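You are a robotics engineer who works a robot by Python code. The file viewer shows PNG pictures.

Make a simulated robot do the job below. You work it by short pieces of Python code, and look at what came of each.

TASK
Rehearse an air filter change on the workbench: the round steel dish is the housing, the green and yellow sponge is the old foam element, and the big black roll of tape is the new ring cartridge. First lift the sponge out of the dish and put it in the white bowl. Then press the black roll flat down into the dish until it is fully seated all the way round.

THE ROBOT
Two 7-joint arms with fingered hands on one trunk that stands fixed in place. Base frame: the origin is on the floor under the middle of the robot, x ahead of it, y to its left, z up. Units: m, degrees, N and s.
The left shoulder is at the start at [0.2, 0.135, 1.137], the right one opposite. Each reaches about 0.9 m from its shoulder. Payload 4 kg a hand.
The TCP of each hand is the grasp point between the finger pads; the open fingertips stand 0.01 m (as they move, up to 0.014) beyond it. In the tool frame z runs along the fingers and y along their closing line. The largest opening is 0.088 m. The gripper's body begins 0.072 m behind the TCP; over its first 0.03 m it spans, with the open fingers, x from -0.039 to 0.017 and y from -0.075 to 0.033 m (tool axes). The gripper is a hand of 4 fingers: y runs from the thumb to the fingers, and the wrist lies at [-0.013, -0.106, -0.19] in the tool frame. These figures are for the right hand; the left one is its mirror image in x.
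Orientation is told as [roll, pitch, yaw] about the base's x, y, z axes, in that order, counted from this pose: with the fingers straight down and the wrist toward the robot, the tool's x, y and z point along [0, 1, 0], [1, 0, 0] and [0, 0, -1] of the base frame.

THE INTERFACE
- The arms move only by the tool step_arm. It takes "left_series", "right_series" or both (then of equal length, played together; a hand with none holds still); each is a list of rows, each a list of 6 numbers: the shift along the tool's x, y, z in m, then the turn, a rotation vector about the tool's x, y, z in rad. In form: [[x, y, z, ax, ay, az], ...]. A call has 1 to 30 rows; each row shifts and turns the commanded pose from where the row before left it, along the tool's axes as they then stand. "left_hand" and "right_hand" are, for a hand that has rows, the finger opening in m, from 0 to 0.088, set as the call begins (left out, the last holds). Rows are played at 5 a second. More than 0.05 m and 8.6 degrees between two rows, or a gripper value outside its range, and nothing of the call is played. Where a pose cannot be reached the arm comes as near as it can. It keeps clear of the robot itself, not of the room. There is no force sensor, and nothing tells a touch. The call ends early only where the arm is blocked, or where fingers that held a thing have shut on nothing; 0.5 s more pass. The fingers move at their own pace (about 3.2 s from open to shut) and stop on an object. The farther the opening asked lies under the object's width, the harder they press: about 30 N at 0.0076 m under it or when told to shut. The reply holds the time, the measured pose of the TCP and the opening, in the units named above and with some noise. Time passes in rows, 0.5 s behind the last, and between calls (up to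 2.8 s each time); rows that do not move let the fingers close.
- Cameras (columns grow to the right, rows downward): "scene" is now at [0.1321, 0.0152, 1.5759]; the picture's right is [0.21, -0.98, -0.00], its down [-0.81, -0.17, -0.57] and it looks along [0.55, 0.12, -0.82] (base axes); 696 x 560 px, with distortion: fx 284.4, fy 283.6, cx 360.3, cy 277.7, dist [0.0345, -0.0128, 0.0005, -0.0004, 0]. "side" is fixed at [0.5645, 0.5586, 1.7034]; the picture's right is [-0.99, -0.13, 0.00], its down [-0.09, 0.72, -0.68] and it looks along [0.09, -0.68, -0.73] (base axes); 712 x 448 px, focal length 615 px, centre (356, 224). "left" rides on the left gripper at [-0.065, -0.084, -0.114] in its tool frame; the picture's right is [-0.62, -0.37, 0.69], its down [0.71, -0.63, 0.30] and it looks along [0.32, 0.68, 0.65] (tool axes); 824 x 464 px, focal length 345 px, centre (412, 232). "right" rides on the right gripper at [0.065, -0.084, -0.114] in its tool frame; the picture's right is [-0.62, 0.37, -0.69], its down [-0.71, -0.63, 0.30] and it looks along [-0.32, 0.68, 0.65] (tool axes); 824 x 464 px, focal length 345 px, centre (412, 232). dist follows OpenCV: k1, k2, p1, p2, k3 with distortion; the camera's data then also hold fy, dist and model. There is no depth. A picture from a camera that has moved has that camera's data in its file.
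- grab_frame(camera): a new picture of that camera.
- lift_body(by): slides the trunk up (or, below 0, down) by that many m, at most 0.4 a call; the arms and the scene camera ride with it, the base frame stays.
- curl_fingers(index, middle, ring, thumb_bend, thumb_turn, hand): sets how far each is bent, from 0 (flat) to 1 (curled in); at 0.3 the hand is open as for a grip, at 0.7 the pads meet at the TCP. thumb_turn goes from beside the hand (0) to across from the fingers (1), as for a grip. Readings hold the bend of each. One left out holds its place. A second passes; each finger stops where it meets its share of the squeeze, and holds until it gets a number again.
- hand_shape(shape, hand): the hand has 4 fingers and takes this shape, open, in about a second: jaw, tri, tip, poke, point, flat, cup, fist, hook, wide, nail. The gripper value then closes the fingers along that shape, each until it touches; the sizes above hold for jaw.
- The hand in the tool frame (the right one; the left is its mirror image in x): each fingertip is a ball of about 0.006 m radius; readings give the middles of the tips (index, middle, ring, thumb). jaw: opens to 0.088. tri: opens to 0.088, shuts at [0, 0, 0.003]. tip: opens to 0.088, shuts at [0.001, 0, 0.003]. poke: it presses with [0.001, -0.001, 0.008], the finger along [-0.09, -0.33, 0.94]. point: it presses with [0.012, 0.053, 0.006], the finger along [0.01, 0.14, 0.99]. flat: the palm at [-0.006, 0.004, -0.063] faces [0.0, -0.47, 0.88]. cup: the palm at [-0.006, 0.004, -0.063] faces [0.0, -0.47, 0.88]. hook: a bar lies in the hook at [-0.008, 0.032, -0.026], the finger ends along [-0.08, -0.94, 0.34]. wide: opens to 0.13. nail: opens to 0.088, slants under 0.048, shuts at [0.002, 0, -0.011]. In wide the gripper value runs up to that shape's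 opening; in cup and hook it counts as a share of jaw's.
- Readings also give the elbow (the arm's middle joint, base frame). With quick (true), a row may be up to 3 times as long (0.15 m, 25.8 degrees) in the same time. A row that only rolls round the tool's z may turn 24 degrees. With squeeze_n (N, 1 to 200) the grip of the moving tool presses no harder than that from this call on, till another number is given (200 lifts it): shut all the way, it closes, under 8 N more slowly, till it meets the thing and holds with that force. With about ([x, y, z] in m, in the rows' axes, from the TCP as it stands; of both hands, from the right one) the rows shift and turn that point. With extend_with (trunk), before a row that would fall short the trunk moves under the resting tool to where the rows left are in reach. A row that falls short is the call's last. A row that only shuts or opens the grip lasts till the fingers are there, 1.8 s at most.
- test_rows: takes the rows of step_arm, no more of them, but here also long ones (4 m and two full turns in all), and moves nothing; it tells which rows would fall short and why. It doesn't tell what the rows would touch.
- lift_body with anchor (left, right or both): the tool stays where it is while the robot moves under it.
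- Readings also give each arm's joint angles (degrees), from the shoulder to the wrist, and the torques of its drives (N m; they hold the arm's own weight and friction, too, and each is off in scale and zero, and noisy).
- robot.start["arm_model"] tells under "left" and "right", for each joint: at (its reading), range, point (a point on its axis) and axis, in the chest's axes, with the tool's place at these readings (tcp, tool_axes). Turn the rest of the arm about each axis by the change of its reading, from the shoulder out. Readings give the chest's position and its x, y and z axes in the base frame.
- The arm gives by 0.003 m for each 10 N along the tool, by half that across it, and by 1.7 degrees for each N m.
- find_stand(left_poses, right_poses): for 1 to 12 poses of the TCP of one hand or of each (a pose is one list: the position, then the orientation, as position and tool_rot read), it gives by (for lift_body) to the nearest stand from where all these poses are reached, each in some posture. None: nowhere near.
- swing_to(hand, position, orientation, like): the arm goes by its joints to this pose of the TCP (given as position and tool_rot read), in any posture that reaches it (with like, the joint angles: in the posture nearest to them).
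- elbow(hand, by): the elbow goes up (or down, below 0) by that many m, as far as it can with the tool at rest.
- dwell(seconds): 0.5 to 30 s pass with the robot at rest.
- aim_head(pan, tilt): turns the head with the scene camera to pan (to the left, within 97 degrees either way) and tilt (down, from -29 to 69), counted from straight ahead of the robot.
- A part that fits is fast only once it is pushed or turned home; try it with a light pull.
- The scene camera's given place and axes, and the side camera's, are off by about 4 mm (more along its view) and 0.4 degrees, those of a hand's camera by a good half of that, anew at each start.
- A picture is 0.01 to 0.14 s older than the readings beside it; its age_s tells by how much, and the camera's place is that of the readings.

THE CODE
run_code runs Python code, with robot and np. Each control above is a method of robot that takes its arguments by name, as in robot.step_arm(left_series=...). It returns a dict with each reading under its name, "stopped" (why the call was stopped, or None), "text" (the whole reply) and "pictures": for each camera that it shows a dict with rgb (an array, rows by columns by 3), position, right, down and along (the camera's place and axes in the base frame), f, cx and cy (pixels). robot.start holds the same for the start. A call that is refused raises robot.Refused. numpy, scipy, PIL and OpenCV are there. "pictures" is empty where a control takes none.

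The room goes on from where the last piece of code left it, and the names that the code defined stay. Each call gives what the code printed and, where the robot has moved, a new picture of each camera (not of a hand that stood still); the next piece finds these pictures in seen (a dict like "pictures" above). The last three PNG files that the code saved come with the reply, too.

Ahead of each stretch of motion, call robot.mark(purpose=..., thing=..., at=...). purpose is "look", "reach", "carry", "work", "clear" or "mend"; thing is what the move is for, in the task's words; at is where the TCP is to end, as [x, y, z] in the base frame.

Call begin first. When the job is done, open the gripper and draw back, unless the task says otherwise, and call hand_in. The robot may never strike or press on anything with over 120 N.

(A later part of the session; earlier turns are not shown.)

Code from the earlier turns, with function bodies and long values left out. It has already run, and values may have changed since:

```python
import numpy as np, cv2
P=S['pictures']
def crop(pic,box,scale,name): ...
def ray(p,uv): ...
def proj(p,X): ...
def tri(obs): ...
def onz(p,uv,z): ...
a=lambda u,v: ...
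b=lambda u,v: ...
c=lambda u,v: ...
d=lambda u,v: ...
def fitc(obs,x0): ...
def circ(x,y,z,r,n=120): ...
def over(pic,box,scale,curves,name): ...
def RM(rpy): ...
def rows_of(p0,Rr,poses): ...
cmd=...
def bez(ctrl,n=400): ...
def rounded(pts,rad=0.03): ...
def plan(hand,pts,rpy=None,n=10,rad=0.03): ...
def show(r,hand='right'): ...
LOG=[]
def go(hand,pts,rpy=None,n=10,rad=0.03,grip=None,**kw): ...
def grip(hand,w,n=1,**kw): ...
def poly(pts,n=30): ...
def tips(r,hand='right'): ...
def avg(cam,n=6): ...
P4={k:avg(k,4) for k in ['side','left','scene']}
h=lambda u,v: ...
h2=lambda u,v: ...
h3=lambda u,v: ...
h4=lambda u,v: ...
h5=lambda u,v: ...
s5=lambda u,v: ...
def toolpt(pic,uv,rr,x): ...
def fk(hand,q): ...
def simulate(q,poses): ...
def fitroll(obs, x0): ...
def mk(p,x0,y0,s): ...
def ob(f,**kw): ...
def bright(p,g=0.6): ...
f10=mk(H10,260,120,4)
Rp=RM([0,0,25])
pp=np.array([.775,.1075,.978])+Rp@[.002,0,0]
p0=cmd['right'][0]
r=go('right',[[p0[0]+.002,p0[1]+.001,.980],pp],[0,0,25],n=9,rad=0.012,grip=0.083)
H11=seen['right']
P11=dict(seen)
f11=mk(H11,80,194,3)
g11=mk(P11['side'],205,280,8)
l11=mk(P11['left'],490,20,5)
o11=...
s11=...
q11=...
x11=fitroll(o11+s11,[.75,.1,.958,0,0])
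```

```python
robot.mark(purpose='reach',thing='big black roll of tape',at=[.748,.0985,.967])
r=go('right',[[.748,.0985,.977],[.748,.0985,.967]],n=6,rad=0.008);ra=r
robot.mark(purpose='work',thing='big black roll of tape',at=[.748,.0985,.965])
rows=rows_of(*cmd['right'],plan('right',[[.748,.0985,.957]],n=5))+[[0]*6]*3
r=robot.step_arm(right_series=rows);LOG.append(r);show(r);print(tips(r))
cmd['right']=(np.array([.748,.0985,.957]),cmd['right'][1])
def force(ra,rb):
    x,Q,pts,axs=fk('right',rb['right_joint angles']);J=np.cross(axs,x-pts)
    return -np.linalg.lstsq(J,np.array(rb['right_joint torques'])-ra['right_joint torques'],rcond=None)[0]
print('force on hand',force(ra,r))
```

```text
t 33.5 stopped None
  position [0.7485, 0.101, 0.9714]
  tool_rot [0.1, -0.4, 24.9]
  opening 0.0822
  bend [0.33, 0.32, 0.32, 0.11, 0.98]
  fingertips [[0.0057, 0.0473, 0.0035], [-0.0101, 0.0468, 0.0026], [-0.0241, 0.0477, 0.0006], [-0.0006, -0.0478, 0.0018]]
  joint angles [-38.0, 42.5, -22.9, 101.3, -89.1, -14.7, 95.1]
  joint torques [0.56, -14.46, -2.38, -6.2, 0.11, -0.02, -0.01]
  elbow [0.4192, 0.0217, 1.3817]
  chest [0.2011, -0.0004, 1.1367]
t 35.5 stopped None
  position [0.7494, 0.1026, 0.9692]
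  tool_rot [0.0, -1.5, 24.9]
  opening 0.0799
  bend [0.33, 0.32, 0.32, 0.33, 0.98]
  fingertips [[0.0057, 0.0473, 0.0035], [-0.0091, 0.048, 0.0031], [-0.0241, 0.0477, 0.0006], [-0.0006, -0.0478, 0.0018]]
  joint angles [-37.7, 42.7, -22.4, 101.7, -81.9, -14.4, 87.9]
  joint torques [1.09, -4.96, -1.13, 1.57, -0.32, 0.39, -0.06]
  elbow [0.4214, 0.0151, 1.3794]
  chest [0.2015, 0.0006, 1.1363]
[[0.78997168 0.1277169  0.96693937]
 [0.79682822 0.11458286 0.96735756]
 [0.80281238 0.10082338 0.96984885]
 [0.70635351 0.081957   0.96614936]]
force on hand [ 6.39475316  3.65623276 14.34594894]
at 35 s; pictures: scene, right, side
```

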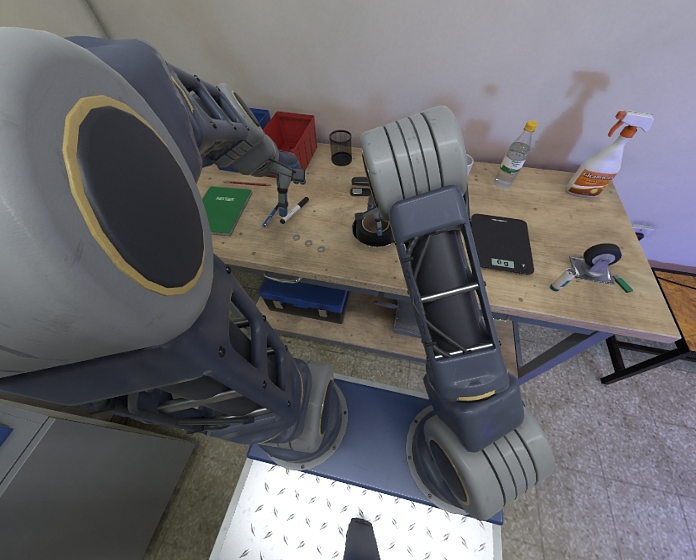

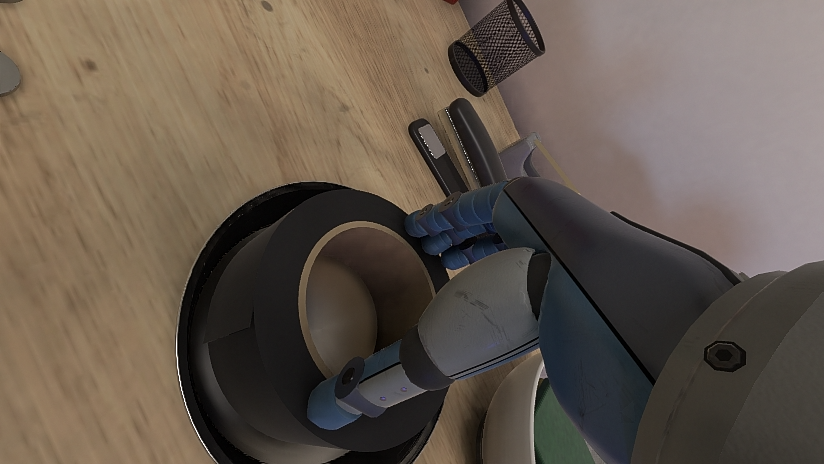

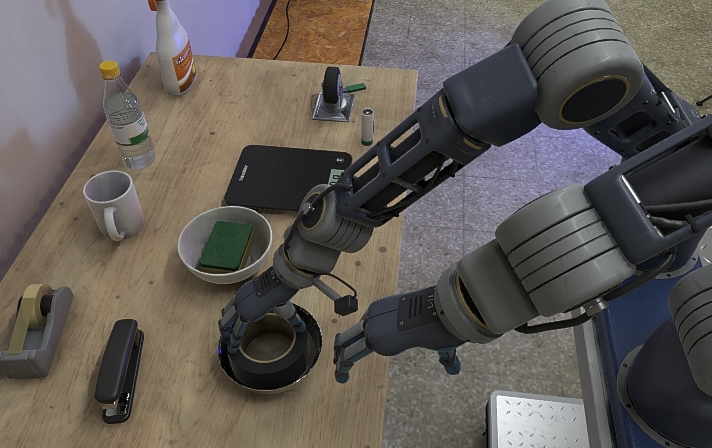

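```python
H12=seen['right'];r12=r;P12=dict(seen)
rows=rows_of(*cmd['right'],plan('right',[[.748,.0985,.952]],n=3))+[[0]*6]*3
r=robot.step_arm(right_series=rows);LOG.append(r);show(r);print(tips(r))
cmd['right']=(np.array([.748,.0985,.952]),cmd['right'][1])
print('force on hand',force(ra,r))
Lf=robot.grab_frame(camera='left')['pictures']['left'];Sd=robot.grab_frame(camera='side')['pictures']['side']
crop(bright(Sd),(205,280,335,405),8,'b.png');crop(bright(Lf),(490,20,700,220),5,'c.png')
```

```text
t 36.7 stopped None
  position [0.7499, 0.1026, 0.969]
  tool_rot [-0.1, -1.8, 25.0]
  opening 0.0828
  bend [0.33, 0.32, 0.32, 0.32, 0.98]
  fingertips [[0.0057, 0.0473, 0.0035], [-0.0091, 0.048, 0.0031], [-0.0241, 0.0477, 0.0006], [-0.0006, -0.0478, 0.0018]]
  joint angles [-37.8, 42.8, -22.7, 101.8, -80.1, -14.5, 86.2]
  joint torques [1.65, -0.55, 0.03, 4.44, -0.57, 0.48, -0.05]
  elbow [0.4173, 0.0206, 1.3775]
  chest [0.2013, 0.0006, 1.1364]
[[0.79044079 0.12778698 0.96697752]
 [0.79731721 0.11466432 0.96742513]
 [0.80331096 0.10091342 0.96994063]
 [0.70690597 0.08188606 0.9657005 ]]
force on hand [ 7.32476246  4.2229523  21.7743739 ]
at 37 s; pictures: scene, side, b.png, c.png
```

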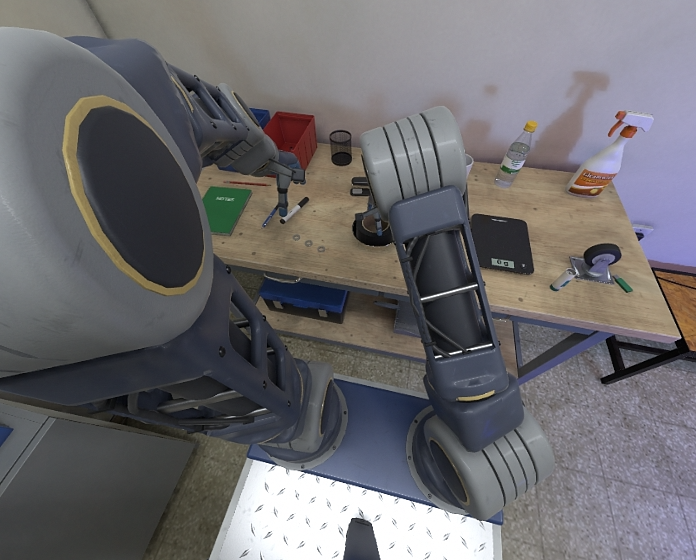

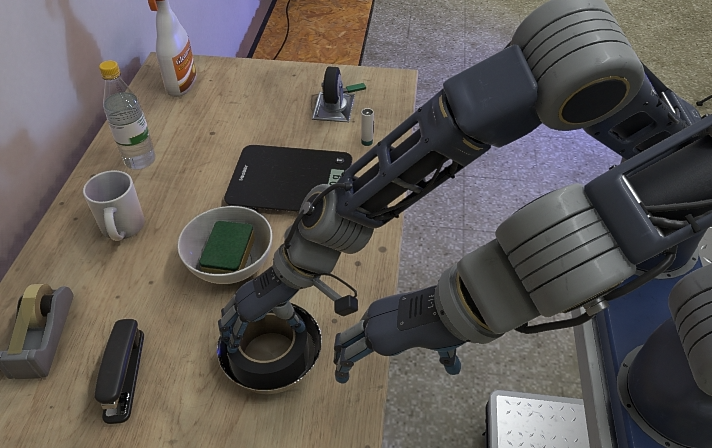

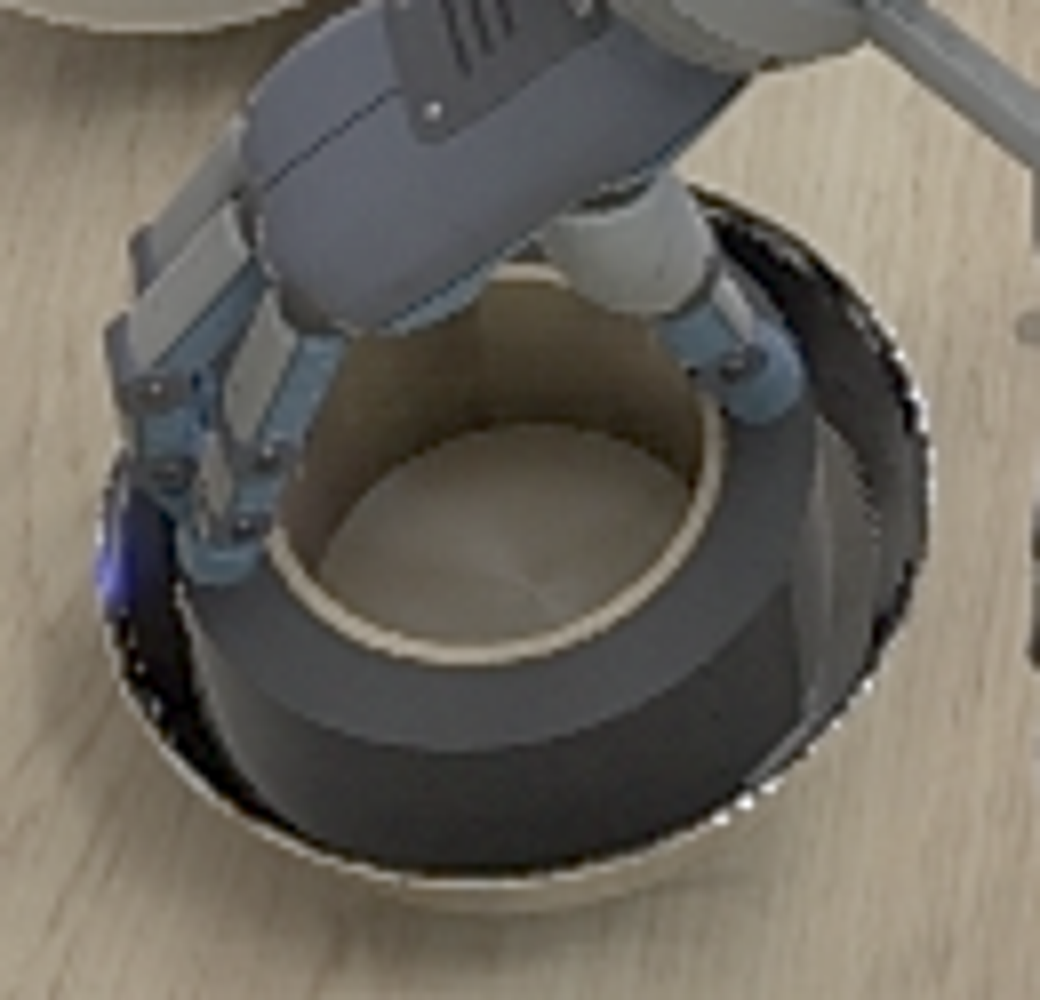

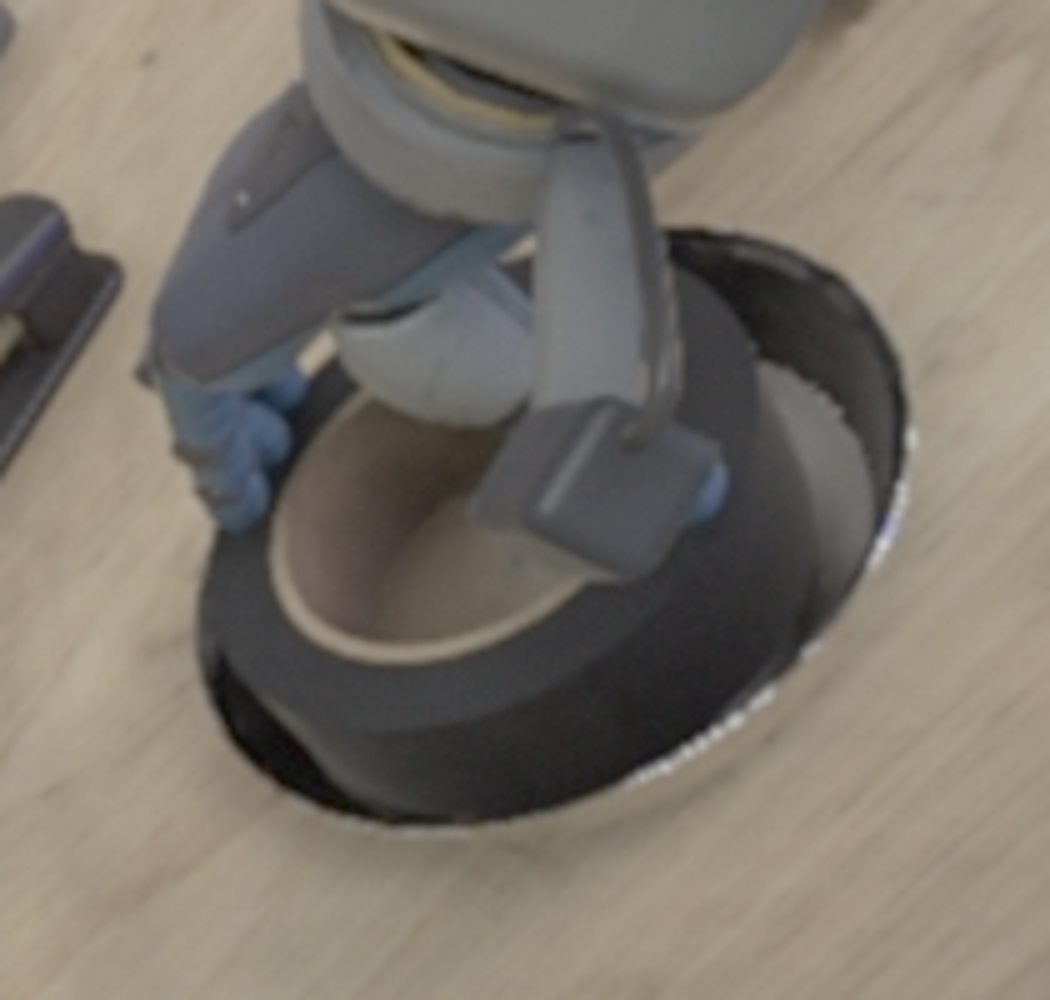

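```python
robot.mark(purpose='clear',thing='big black roll of tape',at=[.68,-.05,1.13])
r=go('right',[[.748,.0985,1.03],[.68,-.05,1.13]],[0,0,20],n=12,rad=0.04)
```

```text
t 39.5 stopped None
  position [0.6783, -0.0483, 1.1324]
  tool_rot [0.1, 0.1, 19.7]
  opening 0.0834
  bend [0.33, 0.32, 0.32, 0.32, 0.97]
  fingertips [[0.0057, 0.0473, 0.0035], [-0.0085, 0.048, 0.0038], [-0.0241, 0.0477, 0.0006], [-0.0006, -0.0478, 0.0018]]
  joint angles [-48.3, 15.9, -49.7, 115.3, -126.1, -27.2, 120.5]
  joint torques [-0.33, -8.39, -2.0, -8.07, 0.1, 0.13, 0.04]
  elbow [0.3031, -0.0629, 1.4801]
  chest [0.2013, 0.0003, 1.1382]
at 40 s; pictures: scene, right, side
```

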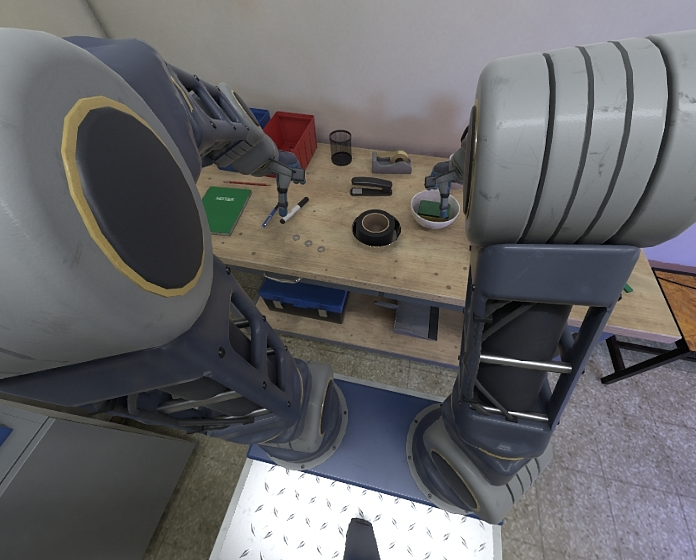

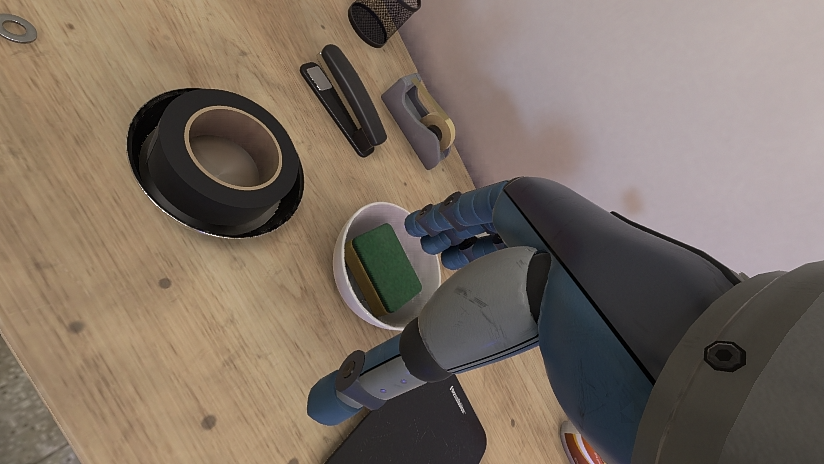

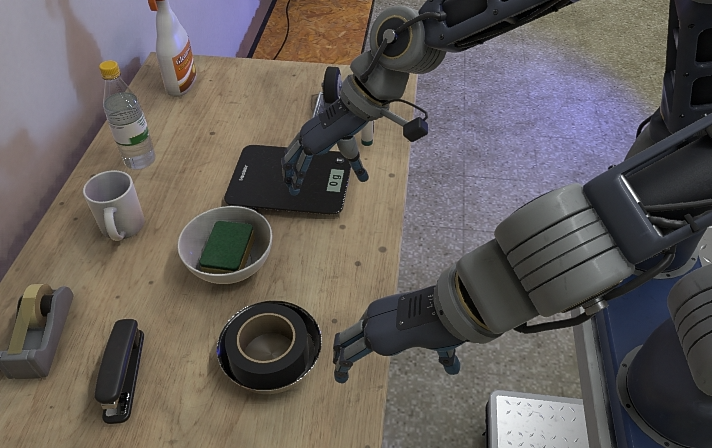

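```python
from scipy.ndimage import map_coordinates
PF=dict(seen);PF['left']=robot.grab_frame(camera='left')['pictures']['left']
def core(p,c0):
    g=p['rgb'][...,0].astype(float);out=[]
    for t in np.linspace(0,2*np.pi,48,endpoint=False):
        rr=np.linspace(.032,.049,86);uv=proj(p,np.c_[c0[0]+rr*np.cos(t),c0[1]+rr*np.sin(t),np.full(len(rr),c0[2])])
        v=map_coordinates(g,[uv[:,1],uv[:,0]],order=3);k=np.argmin(np.gradient(v));out.append(('c',(p,tuple(uv[k]))))
    return out
print('final');xf=fitroll(sum([core(PF[k],[.7505,.1,.96]) for k in PF],[]),[.75,.1,.96,0,0])
print('start, flat on the bench');xs=fitroll(sum([core(P[k],[.674,-.074,.947]) for k in ['scene','side','right']],[]),[.674,-.074,.947,0,0])
crop(bright(PF['right']),(115,70,325,250),5,'a.png');crop(bright(PF['left']),(510,40,700,210),5,'b.png')
```

```text
final
top centre [0.7511 0.101  0.9617] lean x,y deg [-1.8  0.1] res 0.0053 0.0021
start, flat on the bench
top centre [ 0.674  -0.0737  0.9473] lean x,y deg [-0.9  0.2] res 0.0024 0.001
at 40 s; pictures: a.png, b.png
```

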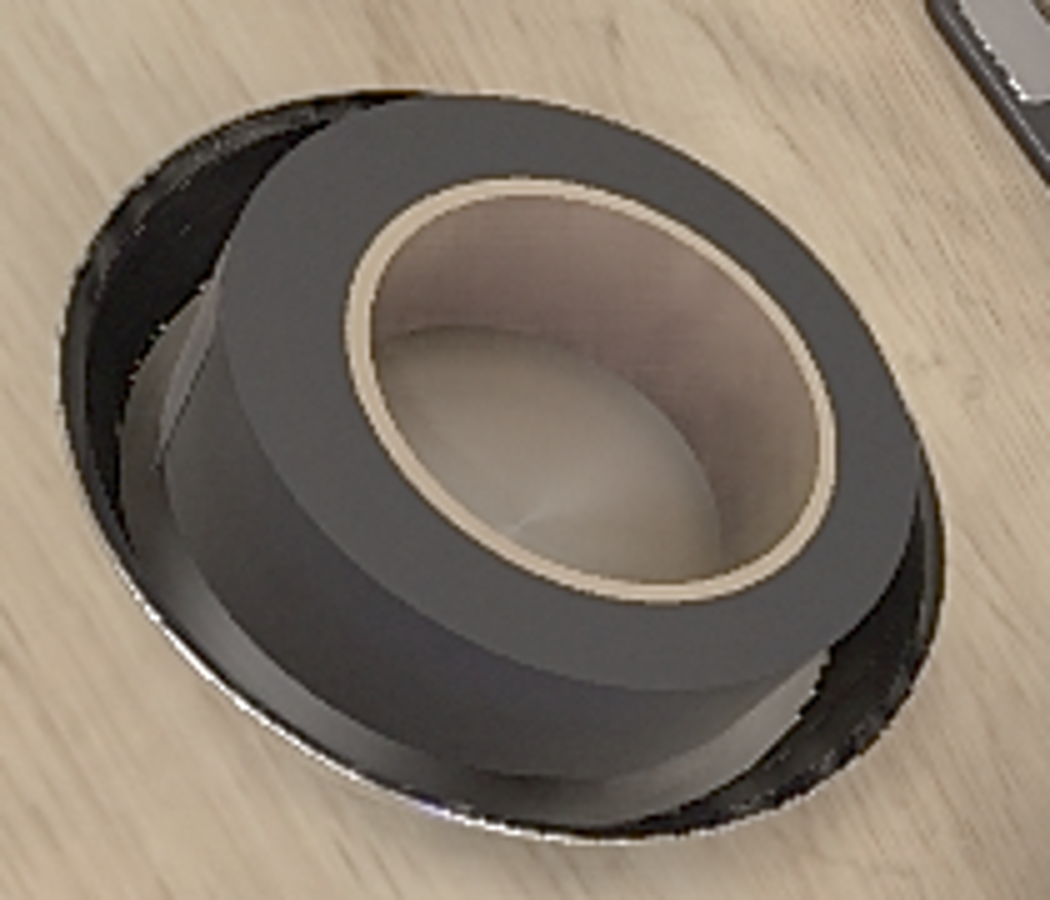

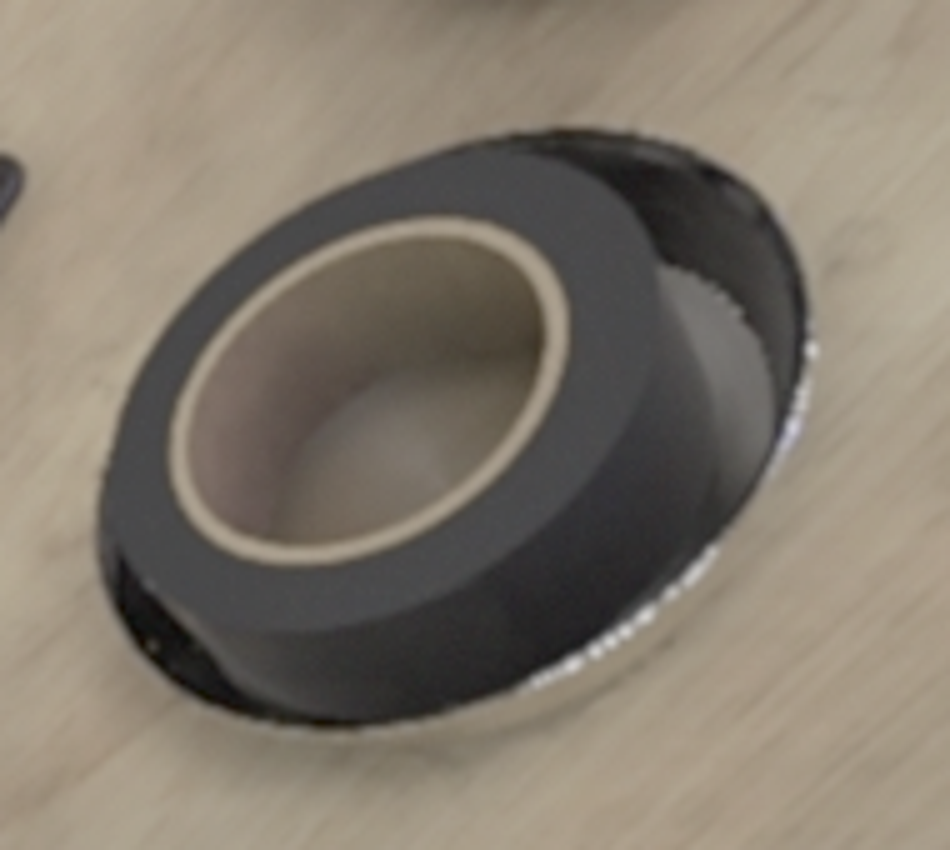

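```python
for k in ['right','side','left']:
    print(k,end=' ');fitroll(core(PF[k],[.7505,.1,.96]),[.75,.1,.96,0,0])
for k in ['right','side']:
    print('start',k,end=' ');fitroll(core(P[k],[.674,-.074,.947]),[.674,-.074,.947,0,0])
ff=mk(PF['right'],115,70,5)
print('dish rim now',fitc([ff(58,360),ff(370,88),ff(160,172),ff(945,550),ff(620,845),ff(250,725),ff(860,760),mk(PF['left'],510,40,5)(575,128),mk(PF['left'],510,40,5)(815,340),mk(PF['left'],510,40,5)(97,520),mk(PF['left'],510,40,5)(340,735)],[.75,.1,.94,.075]))
```

```text
right top centre [0.7496 0.0992 0.9589] lean x,y deg [-0.1 -0.1] res 0.0003 0.0001
side top centre [0.7506 0.1014 0.9612] lean x,y deg [-0.1  0.4] res 0.0004 0.0002
left top centre [0.7494 0.1024 0.9661] lean x,y deg [-0.6 -0.1] res 0.0003 0.0001
start right top centre [ 0.6735 -0.0746  0.9472] lean x,y deg [0.  0.1] res 0.0004 0.0002
start side top centre [ 0.6732 -0.0722  0.9485] lean x,y deg [-0.1 -0.1] res 0.0005 0.0002
dish rim now (array([0.75  , 0.0965, 0.9372, 0.0755]), np.float64(0.0028), np.float64(0.0017))
at 40 s; pictures: none, as the robot has not moved
```

Request:
hand_in()

```text
Handed in.
```

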